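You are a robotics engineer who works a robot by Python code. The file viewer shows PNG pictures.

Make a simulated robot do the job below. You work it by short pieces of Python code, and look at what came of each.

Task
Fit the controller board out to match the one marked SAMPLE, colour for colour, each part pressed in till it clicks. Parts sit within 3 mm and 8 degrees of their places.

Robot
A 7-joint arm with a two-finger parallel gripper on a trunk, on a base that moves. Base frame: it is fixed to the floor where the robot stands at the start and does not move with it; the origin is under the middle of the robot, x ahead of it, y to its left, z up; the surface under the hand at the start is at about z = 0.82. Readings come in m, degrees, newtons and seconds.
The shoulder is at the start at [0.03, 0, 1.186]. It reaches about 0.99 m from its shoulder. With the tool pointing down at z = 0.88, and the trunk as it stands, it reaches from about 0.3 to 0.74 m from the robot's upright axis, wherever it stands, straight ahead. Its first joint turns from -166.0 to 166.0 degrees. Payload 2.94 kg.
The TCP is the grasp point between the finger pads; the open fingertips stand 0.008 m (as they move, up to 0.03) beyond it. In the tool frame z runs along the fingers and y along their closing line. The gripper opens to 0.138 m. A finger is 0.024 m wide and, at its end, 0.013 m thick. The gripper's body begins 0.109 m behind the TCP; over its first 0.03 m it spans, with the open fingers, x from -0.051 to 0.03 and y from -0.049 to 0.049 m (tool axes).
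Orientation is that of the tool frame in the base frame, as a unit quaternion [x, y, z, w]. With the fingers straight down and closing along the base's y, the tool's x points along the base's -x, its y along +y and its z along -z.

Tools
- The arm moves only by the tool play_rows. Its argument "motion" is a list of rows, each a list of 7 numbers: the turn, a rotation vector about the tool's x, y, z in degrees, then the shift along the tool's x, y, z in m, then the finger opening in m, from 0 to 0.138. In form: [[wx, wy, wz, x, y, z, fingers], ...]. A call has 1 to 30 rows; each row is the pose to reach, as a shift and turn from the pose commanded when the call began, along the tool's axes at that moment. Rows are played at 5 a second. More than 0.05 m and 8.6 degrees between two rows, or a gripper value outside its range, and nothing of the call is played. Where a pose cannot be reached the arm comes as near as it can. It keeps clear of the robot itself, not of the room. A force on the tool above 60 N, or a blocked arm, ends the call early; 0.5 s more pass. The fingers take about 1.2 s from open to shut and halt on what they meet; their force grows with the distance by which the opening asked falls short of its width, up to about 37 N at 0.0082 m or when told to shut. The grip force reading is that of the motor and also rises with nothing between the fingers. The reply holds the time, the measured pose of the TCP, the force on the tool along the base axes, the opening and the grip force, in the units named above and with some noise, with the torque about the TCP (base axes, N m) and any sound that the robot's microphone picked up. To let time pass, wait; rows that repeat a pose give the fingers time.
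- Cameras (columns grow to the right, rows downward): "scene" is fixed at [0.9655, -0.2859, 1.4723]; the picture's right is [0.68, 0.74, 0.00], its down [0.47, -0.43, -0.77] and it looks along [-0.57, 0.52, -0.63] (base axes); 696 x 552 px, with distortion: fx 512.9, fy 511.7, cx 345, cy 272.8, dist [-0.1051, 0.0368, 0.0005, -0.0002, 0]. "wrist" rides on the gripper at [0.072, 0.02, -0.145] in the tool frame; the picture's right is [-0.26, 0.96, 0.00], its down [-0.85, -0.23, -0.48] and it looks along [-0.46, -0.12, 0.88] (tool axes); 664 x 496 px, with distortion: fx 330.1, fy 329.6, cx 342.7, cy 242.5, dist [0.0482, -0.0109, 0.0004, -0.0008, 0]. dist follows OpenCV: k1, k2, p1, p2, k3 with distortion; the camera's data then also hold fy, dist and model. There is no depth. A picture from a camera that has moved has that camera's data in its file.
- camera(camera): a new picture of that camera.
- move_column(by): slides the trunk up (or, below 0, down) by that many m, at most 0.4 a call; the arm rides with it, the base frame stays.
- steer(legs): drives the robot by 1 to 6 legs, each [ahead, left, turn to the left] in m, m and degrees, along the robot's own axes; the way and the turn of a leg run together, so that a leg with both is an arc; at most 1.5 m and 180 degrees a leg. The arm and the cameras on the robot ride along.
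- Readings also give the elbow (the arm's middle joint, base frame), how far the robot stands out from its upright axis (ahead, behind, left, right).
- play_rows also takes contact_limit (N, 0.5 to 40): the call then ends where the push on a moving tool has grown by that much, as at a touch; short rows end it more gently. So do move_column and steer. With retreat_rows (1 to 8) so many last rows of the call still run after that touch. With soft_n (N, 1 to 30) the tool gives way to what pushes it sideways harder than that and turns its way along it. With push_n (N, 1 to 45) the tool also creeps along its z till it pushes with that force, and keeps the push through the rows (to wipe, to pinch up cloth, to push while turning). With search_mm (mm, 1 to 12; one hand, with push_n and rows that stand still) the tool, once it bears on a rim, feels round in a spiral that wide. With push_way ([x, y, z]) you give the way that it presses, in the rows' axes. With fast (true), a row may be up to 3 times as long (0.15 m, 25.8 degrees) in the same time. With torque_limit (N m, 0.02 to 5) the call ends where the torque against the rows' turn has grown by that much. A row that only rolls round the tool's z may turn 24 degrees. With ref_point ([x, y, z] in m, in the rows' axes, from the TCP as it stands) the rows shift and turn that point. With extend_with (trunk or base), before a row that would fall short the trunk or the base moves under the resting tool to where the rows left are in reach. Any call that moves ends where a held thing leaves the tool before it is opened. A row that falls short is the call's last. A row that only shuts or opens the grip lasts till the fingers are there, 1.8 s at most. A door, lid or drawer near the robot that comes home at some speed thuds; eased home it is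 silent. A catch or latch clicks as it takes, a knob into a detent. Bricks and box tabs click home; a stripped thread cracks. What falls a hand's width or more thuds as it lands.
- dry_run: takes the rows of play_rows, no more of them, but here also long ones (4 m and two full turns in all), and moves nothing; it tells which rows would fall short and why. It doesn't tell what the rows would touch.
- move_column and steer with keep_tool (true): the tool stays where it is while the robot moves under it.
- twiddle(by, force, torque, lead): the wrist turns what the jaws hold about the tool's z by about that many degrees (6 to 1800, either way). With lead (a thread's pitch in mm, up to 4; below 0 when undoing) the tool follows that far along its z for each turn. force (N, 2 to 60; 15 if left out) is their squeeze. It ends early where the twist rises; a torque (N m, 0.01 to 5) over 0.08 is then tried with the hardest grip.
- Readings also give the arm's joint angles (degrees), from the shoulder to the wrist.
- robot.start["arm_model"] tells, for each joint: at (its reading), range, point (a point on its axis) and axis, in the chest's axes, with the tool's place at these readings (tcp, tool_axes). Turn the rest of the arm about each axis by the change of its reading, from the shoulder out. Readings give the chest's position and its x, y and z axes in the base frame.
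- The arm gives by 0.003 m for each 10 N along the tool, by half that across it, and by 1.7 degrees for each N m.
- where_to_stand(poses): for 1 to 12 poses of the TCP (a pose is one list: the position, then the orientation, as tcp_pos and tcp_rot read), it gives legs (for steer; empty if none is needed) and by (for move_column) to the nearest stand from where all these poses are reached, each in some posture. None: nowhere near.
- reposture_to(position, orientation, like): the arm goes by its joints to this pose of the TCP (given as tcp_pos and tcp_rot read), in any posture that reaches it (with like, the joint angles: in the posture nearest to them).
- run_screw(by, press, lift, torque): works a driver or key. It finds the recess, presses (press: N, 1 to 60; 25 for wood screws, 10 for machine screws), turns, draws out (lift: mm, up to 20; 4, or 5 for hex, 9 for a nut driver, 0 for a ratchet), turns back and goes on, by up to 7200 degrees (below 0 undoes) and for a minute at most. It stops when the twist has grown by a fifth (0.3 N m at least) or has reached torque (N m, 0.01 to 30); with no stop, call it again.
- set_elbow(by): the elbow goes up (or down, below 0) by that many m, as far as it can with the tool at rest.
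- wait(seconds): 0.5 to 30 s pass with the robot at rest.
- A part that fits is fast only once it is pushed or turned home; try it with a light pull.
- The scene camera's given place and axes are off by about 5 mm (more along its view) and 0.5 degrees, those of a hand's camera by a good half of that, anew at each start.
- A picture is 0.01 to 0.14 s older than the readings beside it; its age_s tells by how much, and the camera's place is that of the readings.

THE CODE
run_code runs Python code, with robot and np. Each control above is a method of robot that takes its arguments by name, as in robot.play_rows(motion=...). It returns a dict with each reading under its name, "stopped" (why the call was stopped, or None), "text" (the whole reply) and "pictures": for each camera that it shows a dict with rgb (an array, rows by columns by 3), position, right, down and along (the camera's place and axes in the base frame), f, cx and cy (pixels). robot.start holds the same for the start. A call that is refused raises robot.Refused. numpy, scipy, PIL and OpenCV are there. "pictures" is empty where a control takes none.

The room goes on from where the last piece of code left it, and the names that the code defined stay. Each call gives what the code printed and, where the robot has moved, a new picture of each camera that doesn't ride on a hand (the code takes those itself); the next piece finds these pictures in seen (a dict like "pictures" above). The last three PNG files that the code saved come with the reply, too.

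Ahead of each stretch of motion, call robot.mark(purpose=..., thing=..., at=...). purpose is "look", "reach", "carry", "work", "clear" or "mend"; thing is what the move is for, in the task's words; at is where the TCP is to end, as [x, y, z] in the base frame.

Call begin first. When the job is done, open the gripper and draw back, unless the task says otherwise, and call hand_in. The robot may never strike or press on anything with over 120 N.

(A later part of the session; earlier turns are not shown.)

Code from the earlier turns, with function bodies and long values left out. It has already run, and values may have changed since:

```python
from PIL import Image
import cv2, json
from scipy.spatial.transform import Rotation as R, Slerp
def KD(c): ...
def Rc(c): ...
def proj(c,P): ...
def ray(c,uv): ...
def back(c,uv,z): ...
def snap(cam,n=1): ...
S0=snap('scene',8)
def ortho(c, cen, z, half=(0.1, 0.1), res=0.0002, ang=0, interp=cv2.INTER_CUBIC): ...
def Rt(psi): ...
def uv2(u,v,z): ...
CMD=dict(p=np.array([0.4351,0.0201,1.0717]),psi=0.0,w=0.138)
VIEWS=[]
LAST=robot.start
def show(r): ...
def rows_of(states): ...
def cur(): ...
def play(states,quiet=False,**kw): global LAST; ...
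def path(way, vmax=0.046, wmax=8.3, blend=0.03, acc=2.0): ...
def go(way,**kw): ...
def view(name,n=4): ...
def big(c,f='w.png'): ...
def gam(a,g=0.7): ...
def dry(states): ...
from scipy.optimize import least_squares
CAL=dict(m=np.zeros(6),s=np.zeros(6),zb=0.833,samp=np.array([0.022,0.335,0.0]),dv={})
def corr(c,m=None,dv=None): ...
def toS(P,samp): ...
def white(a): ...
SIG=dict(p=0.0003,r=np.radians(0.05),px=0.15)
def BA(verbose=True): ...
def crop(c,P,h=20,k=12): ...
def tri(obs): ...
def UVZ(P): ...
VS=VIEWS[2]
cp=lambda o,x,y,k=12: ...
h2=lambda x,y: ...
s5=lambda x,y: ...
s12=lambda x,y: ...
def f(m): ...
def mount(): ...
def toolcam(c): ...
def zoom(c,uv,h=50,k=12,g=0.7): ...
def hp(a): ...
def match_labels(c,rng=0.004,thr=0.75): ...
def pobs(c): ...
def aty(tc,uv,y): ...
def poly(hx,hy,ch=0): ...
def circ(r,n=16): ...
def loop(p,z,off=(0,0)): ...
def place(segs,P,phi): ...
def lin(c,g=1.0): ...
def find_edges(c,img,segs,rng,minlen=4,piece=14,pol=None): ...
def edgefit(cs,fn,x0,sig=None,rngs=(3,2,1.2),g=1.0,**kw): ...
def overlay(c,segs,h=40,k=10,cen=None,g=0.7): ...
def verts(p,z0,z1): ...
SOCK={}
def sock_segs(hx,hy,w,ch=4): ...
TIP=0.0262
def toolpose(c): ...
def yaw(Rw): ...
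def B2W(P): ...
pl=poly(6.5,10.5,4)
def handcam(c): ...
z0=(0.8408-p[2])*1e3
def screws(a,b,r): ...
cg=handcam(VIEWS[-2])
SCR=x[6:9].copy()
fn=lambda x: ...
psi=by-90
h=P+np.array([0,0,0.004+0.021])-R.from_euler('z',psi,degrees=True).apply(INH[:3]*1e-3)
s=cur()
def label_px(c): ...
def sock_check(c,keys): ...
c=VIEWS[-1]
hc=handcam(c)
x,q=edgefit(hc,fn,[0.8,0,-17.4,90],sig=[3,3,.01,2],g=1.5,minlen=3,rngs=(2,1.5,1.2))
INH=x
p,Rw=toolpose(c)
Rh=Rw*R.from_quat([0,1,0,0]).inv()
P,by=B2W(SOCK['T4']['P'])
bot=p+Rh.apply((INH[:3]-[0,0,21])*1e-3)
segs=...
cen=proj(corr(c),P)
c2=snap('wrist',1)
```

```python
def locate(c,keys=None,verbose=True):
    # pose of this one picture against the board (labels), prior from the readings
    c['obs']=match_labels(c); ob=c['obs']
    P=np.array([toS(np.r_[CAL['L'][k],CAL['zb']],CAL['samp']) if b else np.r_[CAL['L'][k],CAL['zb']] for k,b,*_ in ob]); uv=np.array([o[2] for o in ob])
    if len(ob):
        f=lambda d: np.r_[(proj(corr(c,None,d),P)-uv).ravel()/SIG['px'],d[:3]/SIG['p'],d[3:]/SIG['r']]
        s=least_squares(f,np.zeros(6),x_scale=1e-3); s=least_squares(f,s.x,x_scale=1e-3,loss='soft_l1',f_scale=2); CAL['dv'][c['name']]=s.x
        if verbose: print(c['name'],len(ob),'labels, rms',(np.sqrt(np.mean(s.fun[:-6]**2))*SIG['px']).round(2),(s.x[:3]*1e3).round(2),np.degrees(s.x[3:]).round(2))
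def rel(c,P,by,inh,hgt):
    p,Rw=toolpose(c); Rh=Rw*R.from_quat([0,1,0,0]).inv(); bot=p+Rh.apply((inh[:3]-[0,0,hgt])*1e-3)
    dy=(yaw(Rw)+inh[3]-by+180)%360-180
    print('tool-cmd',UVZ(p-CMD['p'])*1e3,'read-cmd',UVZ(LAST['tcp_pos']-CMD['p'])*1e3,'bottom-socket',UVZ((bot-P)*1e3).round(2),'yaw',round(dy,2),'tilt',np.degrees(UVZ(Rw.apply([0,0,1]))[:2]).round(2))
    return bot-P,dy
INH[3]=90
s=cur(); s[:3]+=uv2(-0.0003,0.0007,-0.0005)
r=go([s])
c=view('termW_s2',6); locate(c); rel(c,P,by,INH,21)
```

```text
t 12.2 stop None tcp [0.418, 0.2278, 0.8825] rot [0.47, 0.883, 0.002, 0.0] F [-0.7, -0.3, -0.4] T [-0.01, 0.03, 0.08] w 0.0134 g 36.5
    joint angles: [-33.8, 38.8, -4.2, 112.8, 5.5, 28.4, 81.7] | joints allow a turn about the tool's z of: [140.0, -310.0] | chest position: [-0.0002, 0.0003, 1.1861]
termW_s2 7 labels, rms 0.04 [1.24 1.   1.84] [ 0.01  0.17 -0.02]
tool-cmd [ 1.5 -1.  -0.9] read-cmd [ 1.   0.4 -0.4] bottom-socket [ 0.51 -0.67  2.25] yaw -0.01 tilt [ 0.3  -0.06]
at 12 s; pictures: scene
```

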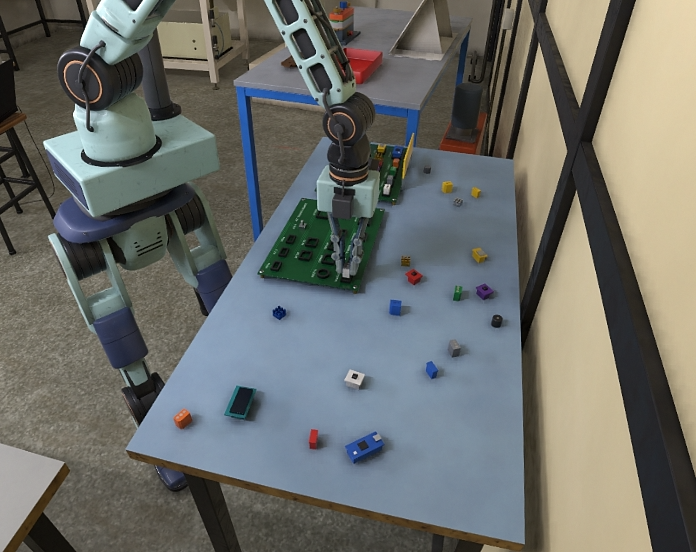

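```python
SIG.update(p=0.0009,r=np.radians(0.1))
s=cur(); s[:3]+=uv2(-0.0007,0.0006,-0.0012)
robot.mark(purpose='work',thing='white terminal',at=list(s[:3]-[0,0,0.008]))
r=go([s])
c=view('termW_s3',6); locate(c); rel(c,P,by,INH,21)
r=play([cur()]*3,push_n=20,search_mm=2); print(r['text'])
c=view('termW_p',6); locate(c); rel(c,P,by,INH,21)
Image.fromarray(zoom(c,proj(corr(c),P),45,10)[0]).save('o.png')
```

```text
t 12.8 stop None tcp [0.4185, 0.2263, 0.8822] rot [0.47, 0.883, 0.002, 0.0] F [0.3, 0.1, -0.2] T [0.0, 0.02, -0.02] w 0.0134 g 36.5
    joint angles: [-33.7, 38.8, -4.1, 113.0, 5.5, 28.2, 81.6] | joints allow a turn about the tool's z of: [140.0, -310.0] | chest position: [-0.0002, 0.0003, 1.1861]
termW_s3 7 labels, rms 0.03 [ 1.6  -0.37 -0.22] [0.02 0.14 0.02]
tool-cmd [ 2.1 -1.2  0.1] read-cmd [ 1.3 -1.7  0.5] bottom-socket [ 0.39 -0.28  2.05] yaw 0.01 tilt [ 0.3  -0.03]
t 15.4 stop stopped in row 3: it sank and bears again, or is held from two sides; the commanded pose is now the measured one tcp [0.4186, 0.2253, 0.872] rot [0.47, 0.883, 0.001, 0.0] F [-1.1, -2.1, 2.6] T [0.02, 0.02, 0.01] w 0.0134 g 36.8
    mean force: [0.1, -1.02, 7.31] | joint angles: [-33.7, 40.1, -4.2, 112.6, 5.7, 27.3, 81.5] | joints allow a turn about the tool's z of: [140.0, -310.0] | the tool went since the first touch: [0.0007, -0.0001, -0.0048] | chest position: [-0.0006, 0.0, 1.1859] | heard: snap | stopped in row 3: it sank and bears again, or is held from two sides; the commanded pose is now the measured one
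time: 15.4
tcp_pos: [0.4186, 0.2253, 0.872]
tcp_rot: [0.47, 0.883, 0.001, 0.0]
force: [-1.1, -2.1, 2.6]
mean force: [0.1, -1.02, 7.31]
ft_torque: [0.02, 0.02, 0.01]
width: 0.0134
grip_force: 36.8
joint angles: [-33.7, 40.1, -4.2, 112.6, 5.7, 27.3, 81.5]
elbow: [0.2471, 0.1415, 1.4385]
joints allow a turn about the tool's z of: [140.0, -310.0]
the tool went since the first touch: [0.0007, -0.0001, -0.0048]
trunk travel left (down, up): [-0.406, 0.047]
robot x, y, heading: [0.0011, 0.0004, 0.2]
stands out: [0.474, 0.283, 0.319, 0.283]
chest position: [-0.0006, 0.0, 1.1859]
chest axes: [[1.0, 0.0, 0.0004], [0.0, 1.0, 0.0003], [-0.0004, -0.0003, 1.0]]
heard: snap
stopped in row 3: it sank and bears again, or is held from two sides; the commanded pose is now the measured one
termW_p 7 labels, rms 0.03 [ 1.17  0.7  -0.18] [ 0.04  0.16 -0.06]
tool-cmd [ 1.1  0.3 -0.1] read-cmd [0. 0. 0.] bottom-socket [ 0.11 -1.36 -7.89] yaw 0.05 tilt [ 0.22 -0.09]
at 15 s; pictures: scene, o.png
```

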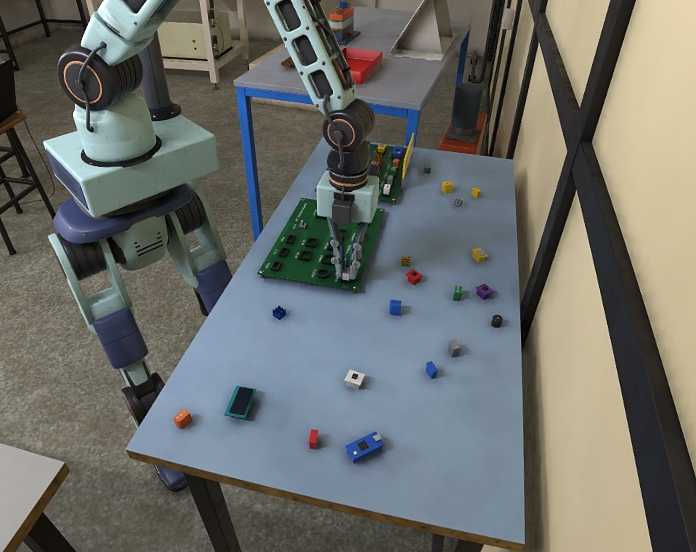

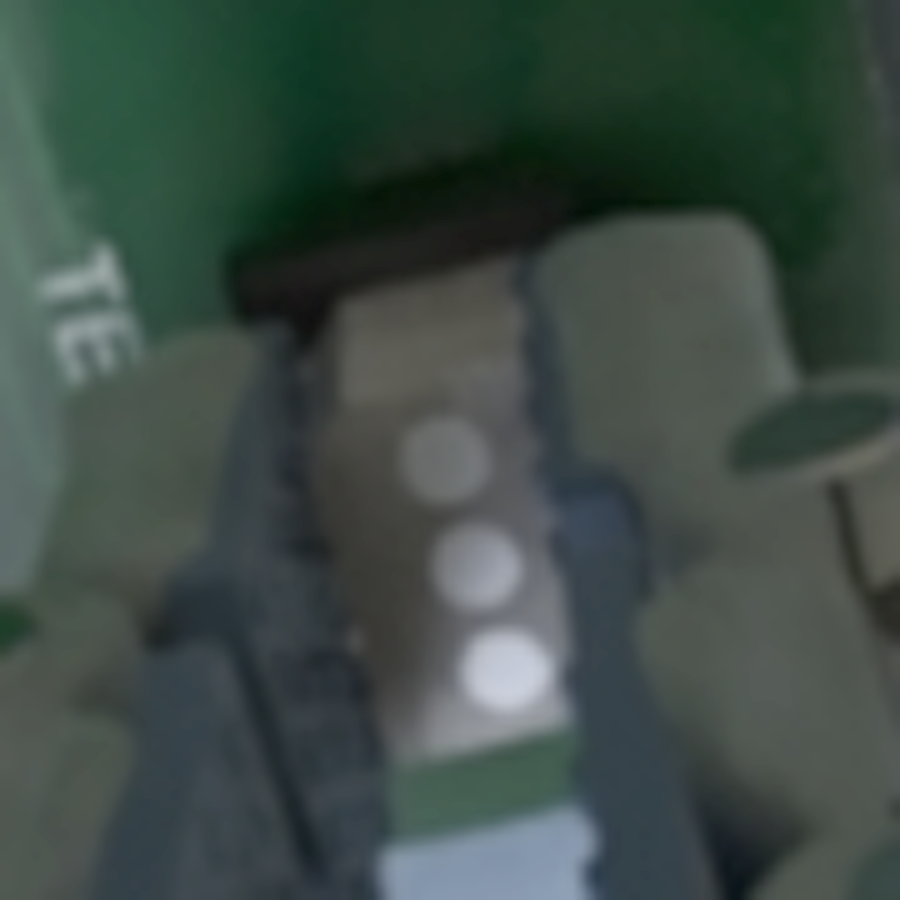

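```python
x,q=edgefit(handcam(c),fn,[1.2,-.7,-17.4,90],sig=[3,3,.01,2],g=1.5,minlen=3,rngs=(2,1.5,1.2)); print(x.round(2),q)
s=cur(); s[2]+=0.0015
r=play([s]*3,contact_limit=6)
c=view('termW_pull',3); locate(c); rel(c,P,by,INH,21)
```

```text
[  1.02  -1.04 -17.4   89.73] (21, 0.07, 0.36)
t 16.2 stop None tcp [0.4187, 0.2253, 0.872] rot [0.47, 0.883, 0.001, 0.0] F [-1.5, -2.7, -1.7] T [-0.04, 0.0, 0.02] w 0.0134 g 36.5
    mean force: [-0.61, -1.77, -1.54] | joint angles: [-33.7, 40.1, -4.2, 112.6, 5.7, 27.3, 81.5] | joints allow a turn about the tool's z of: [140.0, -310.0] | chest position: [-0.0002, 0.0002, 1.186]
termW_pull 7 labels, rms 0.03 [ 1.17  0.73 -0.13] [ 0.04  0.16 -0.05]
tool-cmd [ 1.2  0.2 -1.6] read-cmd [ 0.1 -0.1 -1.5] bottom-socket [ 0.15 -1.47 -7.86] yaw 0.05 tilt [ 0.19 -0.07]
at 16 s; pictures: scene
```

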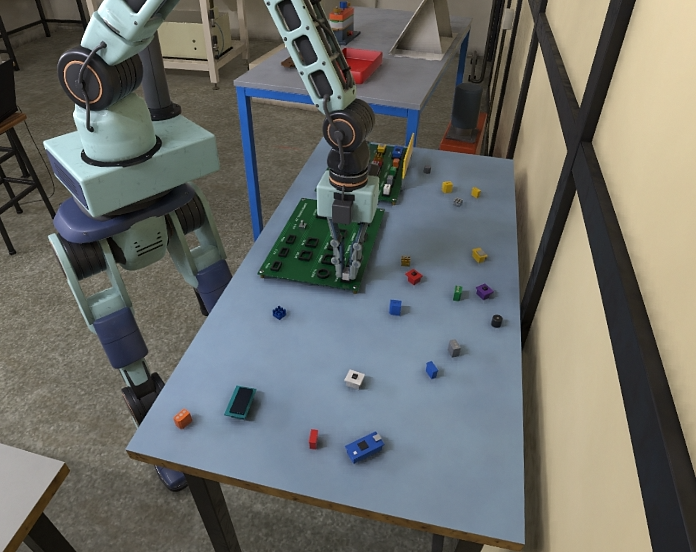

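```python
VN=lambda n:[c for c in VIEWS if c['name']==n][-1]
VN('termW_pull')['obs']=[]
for n in('termW_g',): VN(n)['obs']=match_labels(VN(n)); pobs(VN(n))
BA(); ZT=CAL['zb']-0.0136; print(ZT)
def tiles(P,z,names,half=0.025,res=0.0001,ang=34):
    ims=[]
    for n in names:
        im=np.ascontiguousarray(gam(ortho(corr(S0 if n=='S' else VN(n)),P,z,(half,half),res,ang))); cv2.putText(im,n,(5,18),0,0.6,(255,255,255),1); ims.append(im)
    return np.hstack(ims)
Image.fromarray(np.vstack([tiles(uv2(0.595,-0.003,0),0.839,['start','board','termW_s']),tiles(uv2(0.595,-0.003,0),0.839,['termW_c','S','termW_p']),tiles(uv2(0.575,-0.1,0),0.845,['termW_c','S','termW_s'])])).save('o.png')
```

```text
termW_g 
cost 25.4 mount mm [-0.02  3.59  1.69] deg [-0.053  0.392  0.235] zb 0.8356 sd [0.68 1.66 2.9 ] [0.051 0.086 0.124] 3.36
   start 1 rms px 0.0 [0.21 0.23 0.02] [-0.02  0.01  0.02]
   board 22 rms px 0.05 [ 0.13 -0.15  0.1 ] [-0.04 -0.09 -0.08]
   sample 20 rms px 0.05 [-0.04  0.94 -0.76] [-0.03 -0.09 -0.02]
   termW_h 3 rms px 0.04 [-0.37 -0.5  -0.22] [ 0.01 -0.04  0.02]
   termW_s 7 rms px 0.02 [-1.25 -0.54  0.62] [ 0.01 -0.    0.11]
   termW_s2 7 rms px 0.02 [0.27 0.72 1.6 ] [ 0.02  0.1  -0.01]
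   termW_s3 7 rms px 0.02 [ 0.65 -0.71 -0.45] [0.02 0.06 0.03]
   termW_p 7 rms px 0.01 [ 0.23  0.36 -0.41] [ 0.04  0.08 -0.05]
0.8220428692168202
at 16 s; pictures: o.png
```

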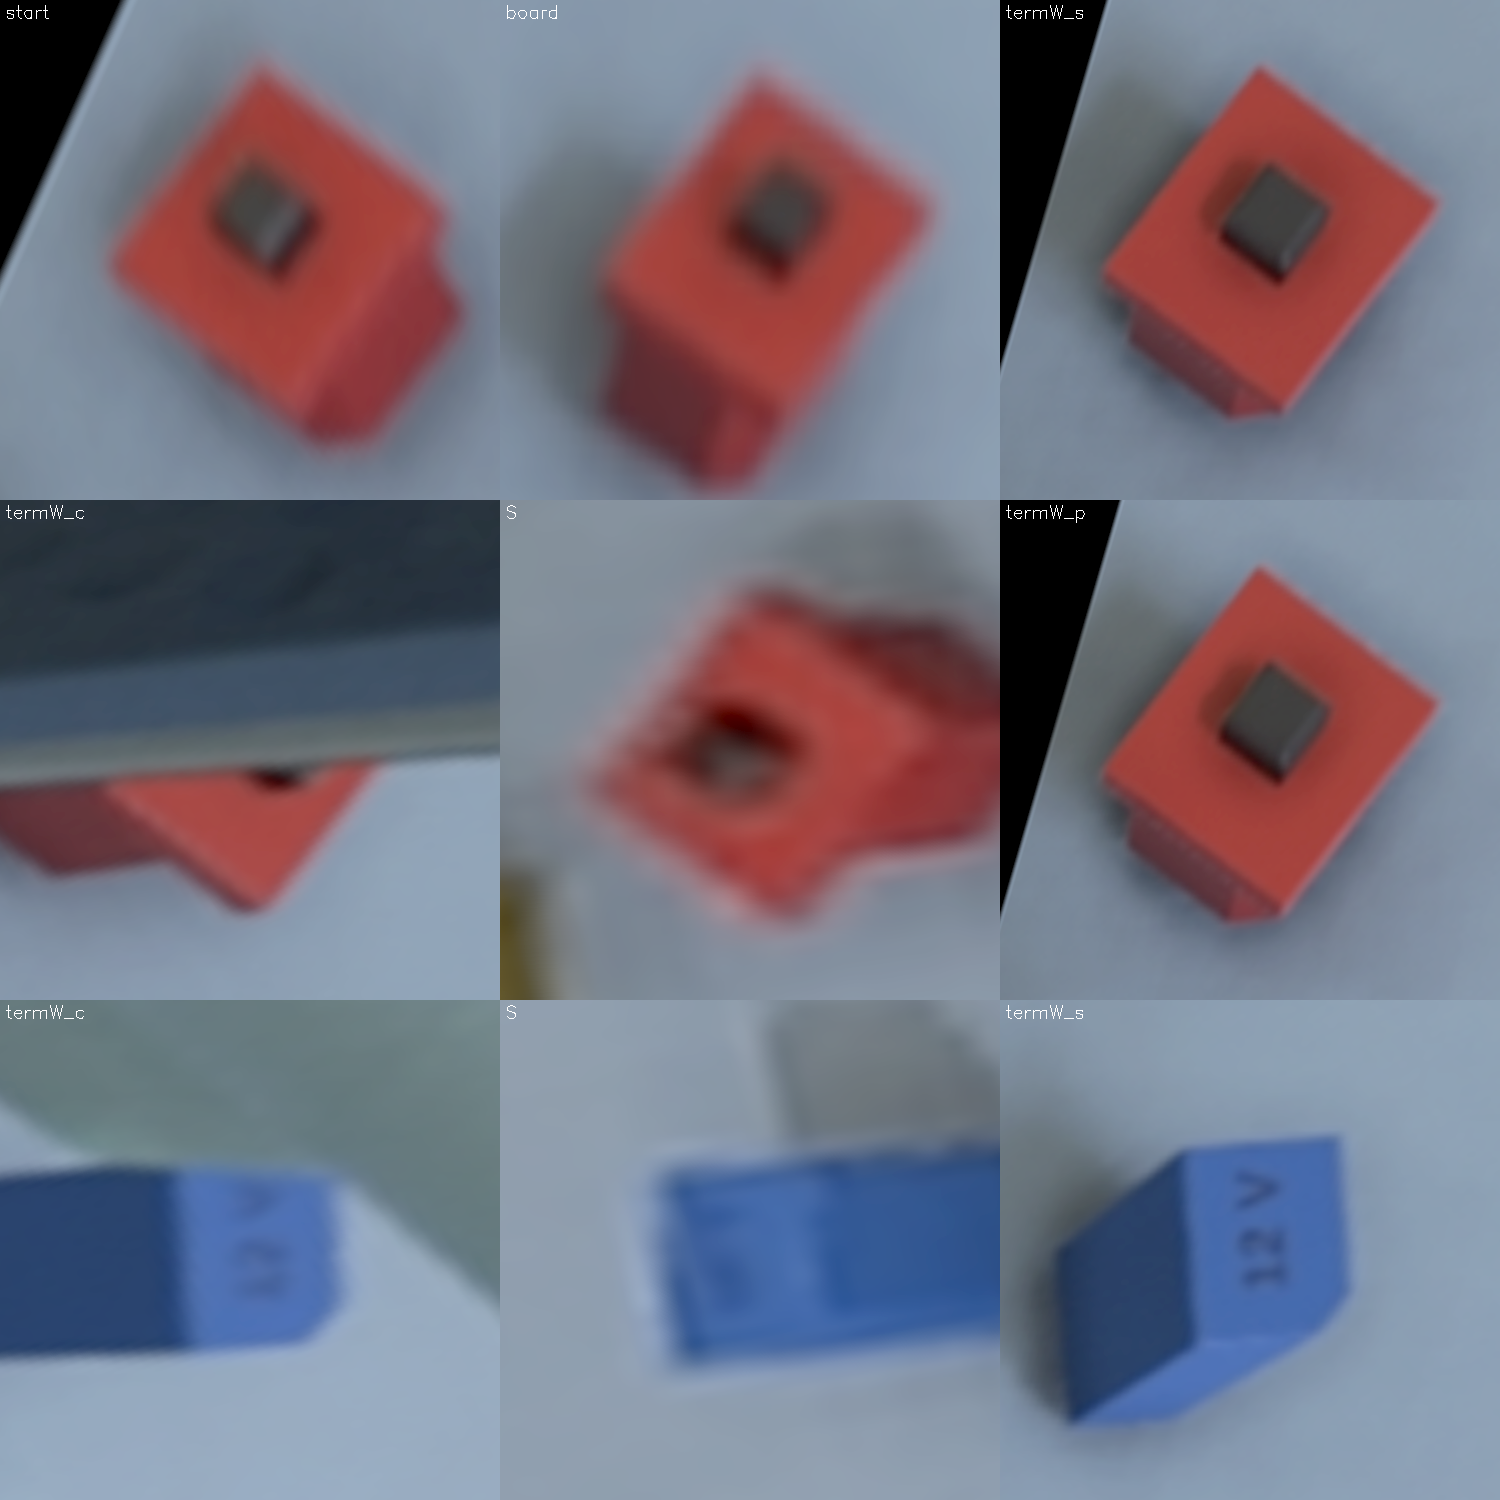

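```python
Pd=uv2(0.5962,-0.005,0.839)
fn=lambda x: place(np.r_[loop(poly(x[4],x[5]),0),loop(poly(x[6],x[6]),x[9],x[7:9])],Pd+x[:3]*1e-3,x[3])
cs=[corr(VN(n)) for n in['start','board','termW_s','termW_p']]
x,q=edgefit(cs,fn,[0,0,0,87.6,11,13,4,1.5,0,3],g=1.5,rngs=(2,1.5,1.2)); print(UVZ(Pd+x[:3]*1e-3),x.round(2),q); DR=(Pd+x[:3]*1e-3,x[3])
a=np.hstack([overlay(c,fn(x),45,4) for c in cs])
Pr=uv2(0.5755,-0.1015,0.8455)
def prism_segs(pl,h,P,phi,c):
    cam=R.from_euler('z',-phi,degrees=True).apply(c['position']-P)*1e3; e=np.roll(pl,-1,0)-pl; n=np.c_[-e[:,1],e[:,0]]; n/=np.linalg.norm(n,axis=1)[:,None]
    vis=((cam[:2]-pl)*n).sum(1)>0.12*cam[2]
    return np.r_[loop(pl,0),verts(pl,0,-h)[vis|np.roll(vis,1)],loop(pl,-h)[vis]]
cs=[corr(VN(n)) for n in['termW_s','termW_p','termW_s3','termW_c']]
fn=lambda x: place(prism_segs(poly(x[4],x[5],4.5),x[6],Pr,128,cs[0]),Pr+x[:3]*1e-3,x[3])
x,q=edgefit(cs[:3],fn,[0,0,0,128,8,10,24],g=1.5,rngs=(2,1.5,1.2)); print(UVZ(Pr+x[:3]*1e-3),x.round(2),q); RB=(Pr+x[:3]*1e-3,x[3])
b=np.hstack([overlay(c,fn(x),45,4) for c in cs])
Image.fromarray(np.vstack([a,b])).save('o.png')
Pw=uv2(0.5952,0.149,0.8415); cs=[corr(VN(n)) for n in['board','sample','termW_h']]
fn=lambda x: place(np.r_[loop(poly(x[4],x[5],4),0),loop(poly(x[4],x[5],4),-x[6])[[4]]],Pw+x[:3]*1e-3,x[3])
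x,q=edgefit(cs,fn,[0,0,0,84.6,6.5,10.5,21],g=1.5,rngs=(2,1.5,1.2)); print(UVZ(Pw+x[:3]*1e-3),x.round(2),q)
```

```text
[ 0.5966 -0.0054  0.8386] [ 0.5  -0.09 -0.4  86.87 11.66 12.89  4.71  2.73 -0.28  1.58] (62, 0.08, 1.37)
[ 0.5765 -0.1026  0.8439] [  1.43  -0.41  -1.58 127.95   8.01  10.09  23.15] (54, 0.08, 1.08)
[0.5947 0.1492 0.8425] [-0.53 -0.11  0.99 94.39  6.8  10.58 20.49] (20, 0.08, 3.76)
at 16 s; pictures: o.png
```

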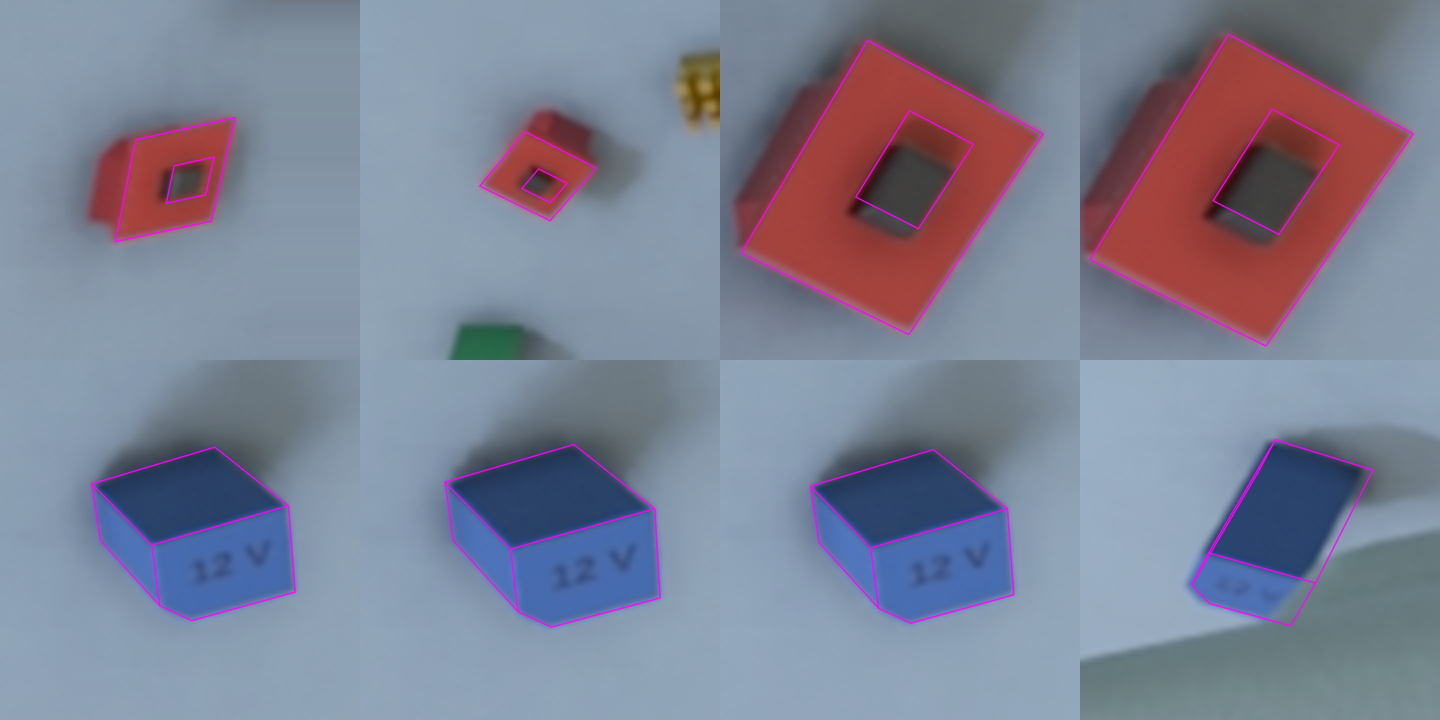

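```python
def edgefit(cs,fn,x0,sig=None,rngs=(3,2,1.2),g=1.5,**kw):
    if isinstance(cs,dict): cs=[cs]
    x0=np.array(x0,float); dx=np.zeros(len(x0)); imgs=[lin(c,g) for c in cs]; sig=np.full(len(x0),5.) if sig is None else np.array(sig,float)
    for it,rng in enumerate(rngs):
        E=[find_edges(c,im,fn(x0+dx),rng,**kw) for c,im in zip(cs,imgs)]
        A=[[np.array(z) for z in zip(*e)] if e else None for e in E]
        def f(dx):
            S=fn(x0+dx); r=[]
            for c,a in zip(cs,A):
                if a is None: continue
                i,t,uv,n,w=a; r.append(((proj(c,S[i,0]+t[:,None]*(S[i,1]-S[i,0]))-uv)*n).sum(1)*w/0.2)
            return np.concatenate(r)
        for k in range(12):
            r=f(dx); J=np.array([(f(dx+1e-3*e)-r)/1e-3 for e in np.eye(len(dx))]).T
            w=1/np.sqrt(1+(r/1.5)**2) if (it<len(rngs)-1 or k<4) else 1/(1+(r/1.5)**2)
            dx=dx-np.linalg.solve(J.T@(J*w[:,None])+np.diag(sig**-2),J.T@(w*r)+dx/sig**2)
    r=f(dx)*0.2
    return x0+dx,(len(r),round(float(np.median(np.abs(r))),2),round(float(np.abs(r).max()),2))
TY=dict(term=dict(pl=poly(6.5,10.5,4),h=21,d=10.5,prism=True,deco=screws(*SCR)),
        relay=dict(pl=poly(8,10,4.5),h=23,d=12,prism=True),
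        drv=dict(pl=poly(11,13),h=17,d=7,prism=False))
zt=lambda: CAL['zb']-0.0138
PART={}
def part(key,thing,ty,P,phi,sock,k=-90):
    PART[key]=dict(key=key,thing=thing,ty=ty,P=np.r_[P[:2],zt()+TY[ty]['h']*1e-3],phi=phi,sock=sock,k=k); return PART[key]
def gw(pt):
    pl=TY[pt['ty']]['pl']; return 2e-3*(pl[:,0].max() if pt['k']%180 else pl[:,1].max())
def model(pt,c):
    t=TY[pt['ty']]; s=prism_segs(t['pl'],t['h'],pt['P'],pt['phi'],c) if t['prism'] else loop(t['pl'],0)
    if 'only' in t: return t['only']
    return np.r_[s,t['deco']] if 'deco' in t else s
def fit_part(pt,c,rngs=(4,3,2,1.2),f='o.png'):
    cc=corr(c); sg=model(pt,cc); P0=pt['P'].copy()
    fn=lambda x: place(sg,P0+np.r_[x[:2],0]*1e-3,x[2])
    x,q=edgefit(cc,fn,[0,0,pt['phi']],sig=[4,4,6 if not TY[pt['ty']].get('round') else 0.01],rngs=rngs,minlen=3)
    pt['P']=P0+np.r_[x[:2],0]*1e-3; pt['phi']=x[2]; print(pt['key'],UVZ(pt['P']),x.round(2),q)
    cen=proj(cc,pt['P']-[0,0,0.005]); h=int(np.abs(proj(cc,fn(x)).reshape(-1,2)-cen).max()+14); k=max(3,300//h)
    im=np.hstack([overlay(cc,fn(x),h,k,cen),overlay(cc,fn(x)[:0],h,k,cen)])
    if f: Image.fromarray(im).save(f)
    return im
def release(pt,up=0.035,gap=0.008):
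    s=cur(); s[4]=LAST['width']+gap; e=s.copy(); e[2]+=up
    robot.mark(purpose='clear',thing=pt['thing'],at=[float(a) for a in e[:3]])
    w=CMD['w']; CMD['w']=s[4]; st=path([e]); CMD['w']=w
    r=play([s]+st)
    if r['stopped']: raise RuntimeError(r['stopped'])
def grasp_pose(pt): return pt['P']+[0,0,TIP-TY[pt['ty']]['d']*1e-3]
def hover(pt,zc=0.925,via=[],gap=0.016):
    g=grasp_pose(pt); psi=pt['phi']+pt['k']; w=gw(pt)+gap; h=pt['P']+[0,0,TIP+0.018]; s=cur()
    robot.mark(purpose='reach',thing=pt['thing'],at=[float(a) for a in g])
    e=np.r_[h[:2],zc-0.005,psi,w]; d=np.linalg.norm(e[:2]-s[:2]); m=s+(e-s)*min(0.04/d,0.3); m[2]=max(zc,s[2])
    go(([m] if not via else via)+[e,np.r_[h,psi,w]],blend=0.04,acc=2.5)
    c=view(pt['key']+'_h',5); locate(c); return c
tW=part('termW','white terminal','term',Pw,84.6,'T4')
release(tW)
pt=part('drvR','red driver','drv',uv2(0.5962,-0.0058,0),87,'D1')
c=hover(pt); fit_part(pt,c); big(c)
```

```text
t 17.8 stop None tcp [0.4184, 0.2253, 0.9093] rot [0.47, 0.883, 0.001, 0.0] F [-0.6, 0.6, 1.0] T [-0.01, -0.03, 0.02] w 0.0213 g 0.2
    joint angles: [-34.2, 35.3, -4.9, 113.0, 5.3, 31.7, 81.7] | joints allow a turn about the tool's z of: [140.0, -310.0] | chest position: [-0.0003, 0.0003, 1.1861]
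t 20.3 stop None tcp [0.4973, 0.3288, 0.8835] rot [0.027, 1.0, 0.0, 0.002] F [0.2, 1.4, 0.4] T [0.01, -0.02, 0.01] w 0.0383 g 0.2
    joint angles: [-30.6, 51.8, 6.9, 84.4, -8.0, 44.1, 43.6] | joints allow a turn about the tool's z of: [170.0, -250.0] | chest position: [-0.0002, 0.0003, 1.1861]
drvR [ 0.5972 -0.0043  0.8388] [-6.00e-02  1.81e+00  8.59e+01] (12, 0.14, 1.83)
at 20 s; pictures: scene, o.png, w.png
```

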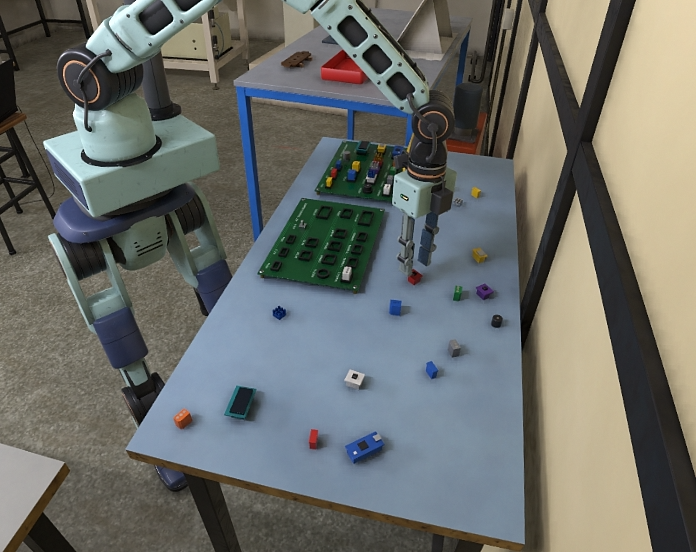

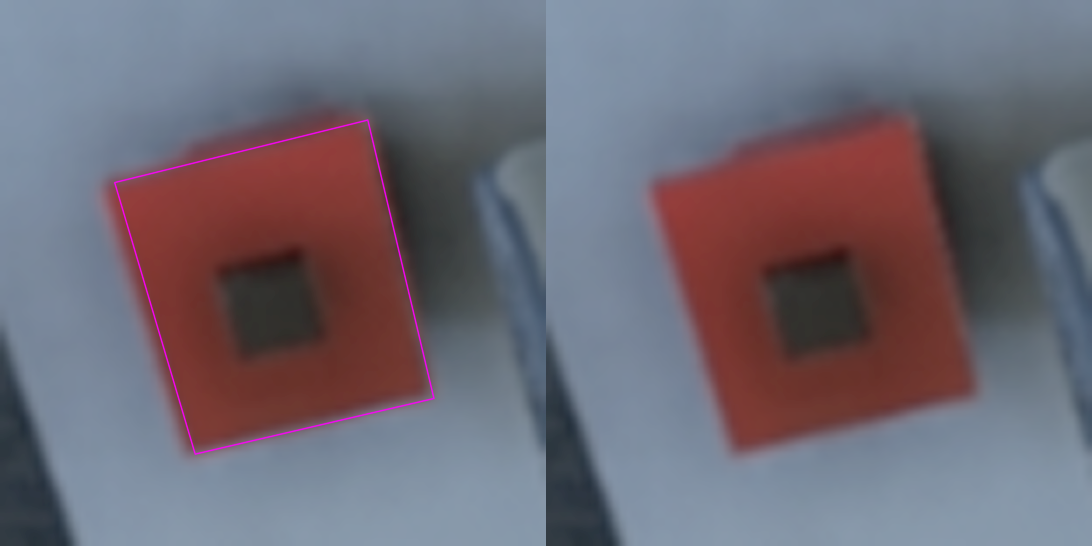

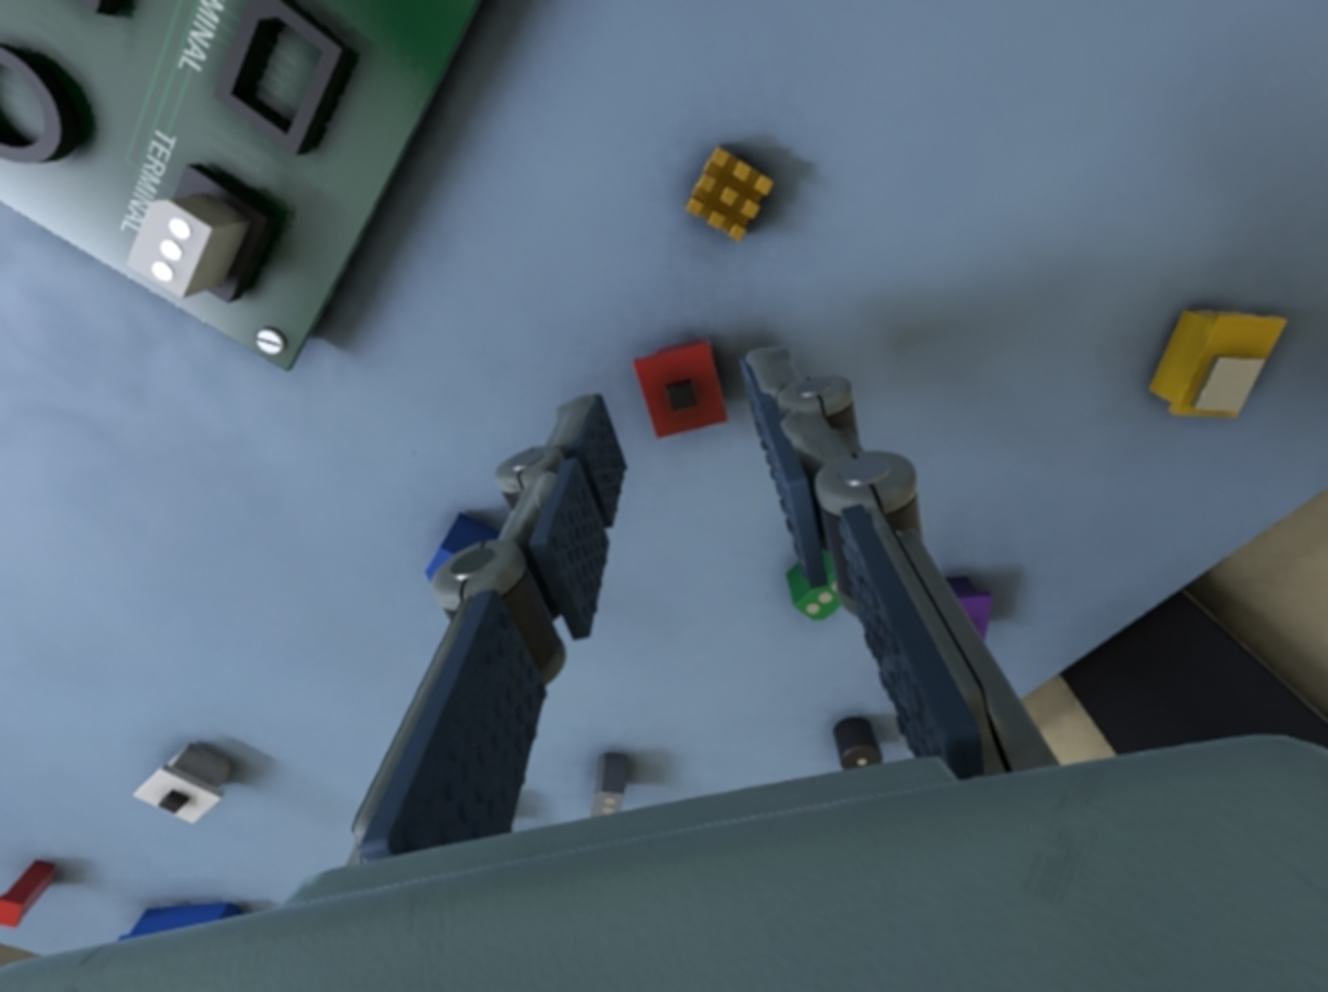

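```python
TY['drv']['pl']=poly(11.5,13); fit_part(pt,c,(2,1.5,1.2),None)
def zest(c):
    return np.mean([toolpose(c)[0][2],c['read']['tcp_pos'][2],c['cmd'][2]])
def clip_hand(segs,inh,w):
    out=[]
    for s,h in zip(segs,place(segs,inh[:3]*1e-3,inh[3])*1e3):
        t=np.linspace(0,1,41); q=h[0]+t[:,None]*(h[1]-h[0]); fr=np.clip((q[:,0]+12.5)/(q[:,0]+72),0,1)
        ok=(q[:,1]+fr*(22-q[:,1])<w*500-1.0)|(q[:,0]<-13.5)
        if ok.sum()>8: out.append([s[0]+t[ok].min()*(s[1]-s[0]),s[0]+t[ok].max()*(s[1]-s[0])])
    return np.array(out)
def inhand(pt,c,f='o.png',rngs=(3,2,1.2)):
    t=TY[pt['ty']]; hc=handcam(c); sg=t.get('only',loop(t['pl'],0))
    if 'deco' in t: sg=np.r_[sg,t['deco']]
    sg=clip_hand(sg,pt['inh'],gw(pt)); fn=lambda x: place(sg,x[:3]*1e-3,x[3])
    x0=pt['inh'].copy(); x0[3]=-pt['k']; x0[1]=Y0
    x,q=edgefit(hc,fn,x0,sig=[3,0.15,.001,0.3],minlen=3,rngs=rngs); print('in hand',x.round(2),q); pt['inh']=x
    cen=proj(hc,x[:3]*1e-3-[0,0,0.004]); h=int(np.abs(proj(hc,fn(x)).reshape(-1,2)-cen).max()+14); k=max(3,300//h)
    im=np.hstack([overlay(hc,fn(x),h,k,cen,0.55),overlay(hc,fn(x)[:0],h,k,cen,0.55)])
    if f: Image.fromarray(im).save(f)
def grasp(pt,gap=0.008,f='i.png'):
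    c=VN(pt['key']+'_h'); p,Rw=toolpose(c); tip=p+Rw.apply([0,0,TIP]); g=grasp_pose(pt)
    g[:2]-=0.5*(tip-CMD['p'])[:2]; psi=pt['phi']+pt['k']
    robot.mark(purpose='reach',thing=pt['thing'],at=[float(a) for a in g])
    go([np.r_[g,psi,gw(pt)+gap]],vmax=0.02)
    s=cur(); s[4]=0; r=play([s])
    c=view(pt['key']+'_c',5); locate(c)
    p,Rw=toolpose(c); xh=(R.from_euler('z',-psi,degrees=True).apply(pt['P']-p)*1e3)[0]
    pt['inh']=np.array([xh,Y0,(pt['P'][2]-zest(c))*1e3,-pt['k']],float); print('z',p[2].round(4),r['tcp_pos'][2],g[2].round(4),'x guess',round(xh,2))
    inhand(pt,c,f)
    assert abs(r['width']-gw(pt))<0.003, 'width off'
Y0=-0.5
grasp(pt)
```

```text
drvR [ 0.5969 -0.0046  0.8388] [-4.000e-02 -4.800e-01  8.615e+01] (12, 0.07, 0.77)
t 21.6 stop None tcp [0.4973, 0.3307, 0.8561] rot [0.035, 0.999, -0.001, 0.001] F [0.0, 0.5, 0.7] T [-0.05, -0.02, 0.01] w 0.0318 g 0.1
    joint angles: [-31.1, 54.8, 6.3, 83.5, -7.9, 42.1, 44.6] | joints allow a turn about the tool's z of: [170.0, -250.0] | chest position: [-0.0003, 0.0003, 1.1861]
t 22.3 stop None tcp [0.4973, 0.3308, 0.8561] rot [0.035, 0.999, -0.001, 0.001] F [0.0, -0.2, -1.0] T [0.02, 0.0, 0.02] w 0.0228 g 36.9
    mean force: [-0.18, -0.05, 0.12] | joint angles: [-31.2, 54.8, 6.3, 83.5, -7.9, 42.1, 44.7] | joints allow a turn about the tool's z of: [170.0, -250.0] | chest position: [-0.0002, 0.0003, 1.1861]
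z 0.8573 0.8561 0.858 x guess 0.75
in hand [ -0.19  -0.4  -18.3   89.97] (8, 0.09, 0.57)
at 22 s; pictures: scene, i.png
```

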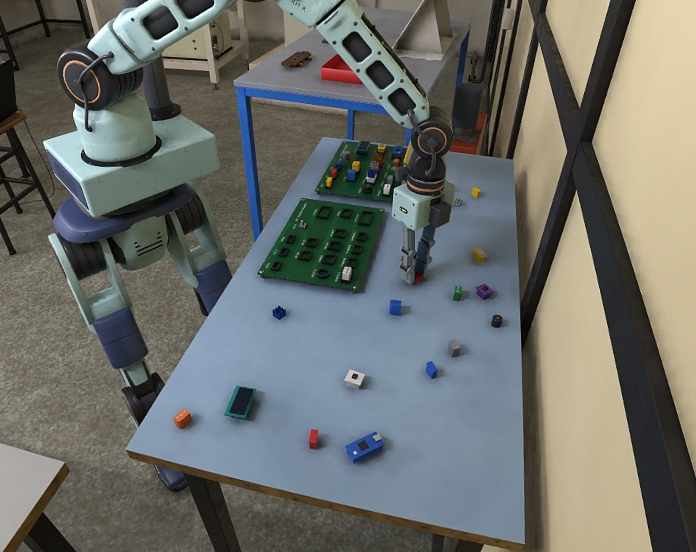

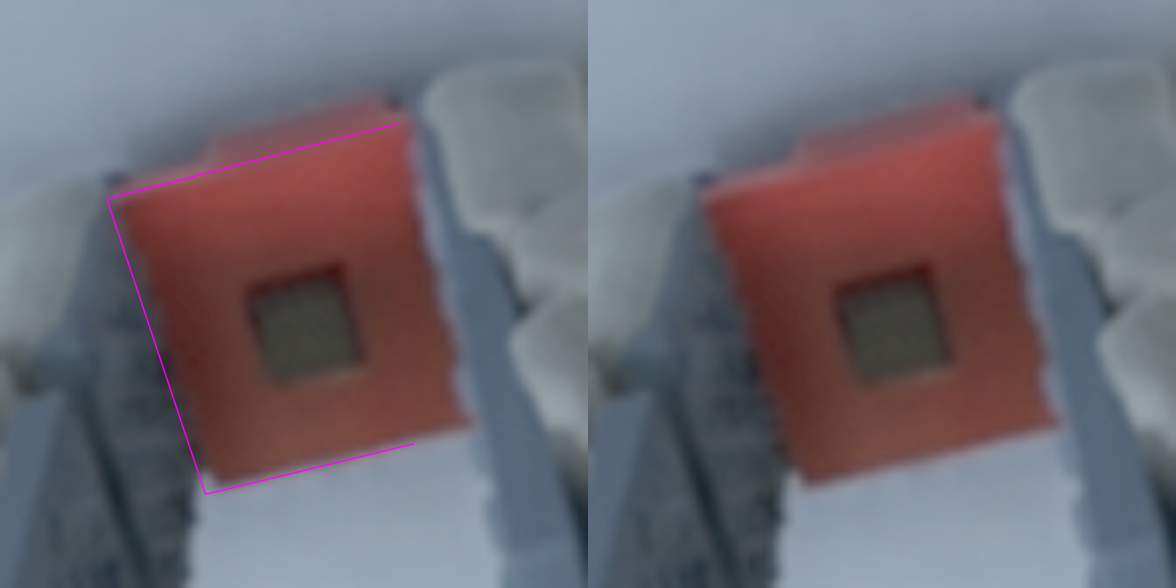

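```python
def target(pt):
    if 'tgt' in pt: return pt['tgt']
    return B2W(SOCK[pt['sock']]['P'])
def carry(pt,zc=0.93,gapz=0.005,via=[],f='o.png'):
    P,by=target(pt); t=TY[pt['ty']]; psi=pt.get('psi_put',by+pt['k']); psi=by+round((psi-by)/90)*90 if not t.get('round') else psi
    h=P+np.array([0,0,gapz+t['h']*1e-3])-R.from_euler('z',psi,degrees=True).apply(pt['inh'][:3]*1e-3)
    robot.mark(purpose='carry',thing=pt['thing'],at=[float(a) for a in h]); s=cur()
    go([np.r_[s[:2],zc-0.012,s[3]+np.clip(psi-s[3],-4,4),0]]+via+[np.r_[h[:2],zc,psi,0],np.r_[h,psi,0]],blend=0.03,acc=3)
    return aim(pt,'_s',f)
def aim(pt,tag,f='o.png'):
    P,by=target(pt); t=TY[pt['ty']]
    c=view(pt['key']+tag,5); locate(c); d,dy=rel(c,P,by,pt['inh'],t['h']); pt['d']=d; pt['dy']=0 if t.get('round') else (dy+45)%90-45
    if f:
        p,Rw=toolpose(c); Rh=Rw*R.from_quat([0,1,0,0]).inv(); sg=np.r_[loop(t['pl'],0),loop(t.get('foot',t['pl']),-t['h'])]
        if 'deco' in t: sg=np.r_[sg,t['deco']]
        segs=p+Rh.apply(place(sg,pt['inh'][:3]*1e-3,pt['inh'][3]).reshape(-1,3)).reshape(-1,2,3)
        if pt['sock'] in SOCK: k=SOCK[pt['sock']]; segs=np.r_[segs,place(sock_segs(k['hx'],k['hy'],3.2,0.01 if pt['sock'][0]=='F' else 4),P,by)]
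        cc=corr(c); cen=proj(cc,P+[0,0,0.008]); h=int(np.abs(proj(cc,segs).reshape(-1,2)-cen).max()+10); k=max(3,330//h)
        Image.fromarray(np.hstack([overlay(cc,segs,h,k,cen,0.55),overlay(cc,segs[:0],h,k,cen,0.55)])).save(f)
    return c
TY['drv']['foot']=poly(9,10.5,4.5)
c=carry(pt); big(c); sock_check(c,['T1','rad','T2']); BA(False); rel(c,*target(pt),pt['inh'],17)
ims=[]
for k,ty in [('D1','drv'),('D2','drv'),('T1','term'),('R1','relay')]:
    P,by=B2W(SOCK[k]['P']); P=toS(P,CAL['samp']); P[2]=CAL['zb']+TY[ty]['h']*1e-3; ims.append(overlay(corr(VS),place(loop(TY[ty]['pl'],0),P,by),25,7))
Image.fromarray(np.hstack(ims)).save('s.png')
```

```text
t 24.9 stop None tcp [0.3034, 0.314, 0.8801] rot [0.47, 0.883, 0.001, 0.002] F [-0.2, 0.0, 0.3] T [-0.02, -0.04, 0.01] w 0.0228 g 36.3
    joint angles: [-53.8, 36.2, -5.4, 119.5, 7.1, 24.5, 99.0] | joints allow a turn about the tool's z of: [120.0, -330.0] | chest position: [-0.0002, 0.0003, 1.1862]
drvR_s 11 labels, rms 0.11 [-0.41 -0.5   0.5 ] [ 0.02 -0.01  0.  ]
tool-cmd [ 0.5 -0.7 -1.7] read-cmd [ 0.3 -1.1 -1.6] bottom-socket [ 0.64 -0.8   3.34] yaw -0.09 tilt [ 0.25 -0.21]
   T1 [ 0.18 -0.2  -0.26] (16, 0.06, 0.21)
   rad [-0.08 -0.44 -0.13] (13, 0.03, 0.07)
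   T2 [ 0.04 -0.21 -0.19] (13, 0.05, 0.87)
cost 33.4 mount mm [-0.11  3.54  1.65] deg [-0.061  0.392  0.245] zb 0.8358 sd [0.6  1.64 2.89] [0.046 0.079 0.117] 3.34
tool-cmd [ 0.6 -0.7 -1.5] read-cmd [ 0.3 -1.1 -1.6] bottom-socket [ 0.72 -0.87  3.26] yaw -0.07 tilt [ 0.25 -0.2 ]
at 25 s; pictures: scene, o.png, w.png, s.png
```

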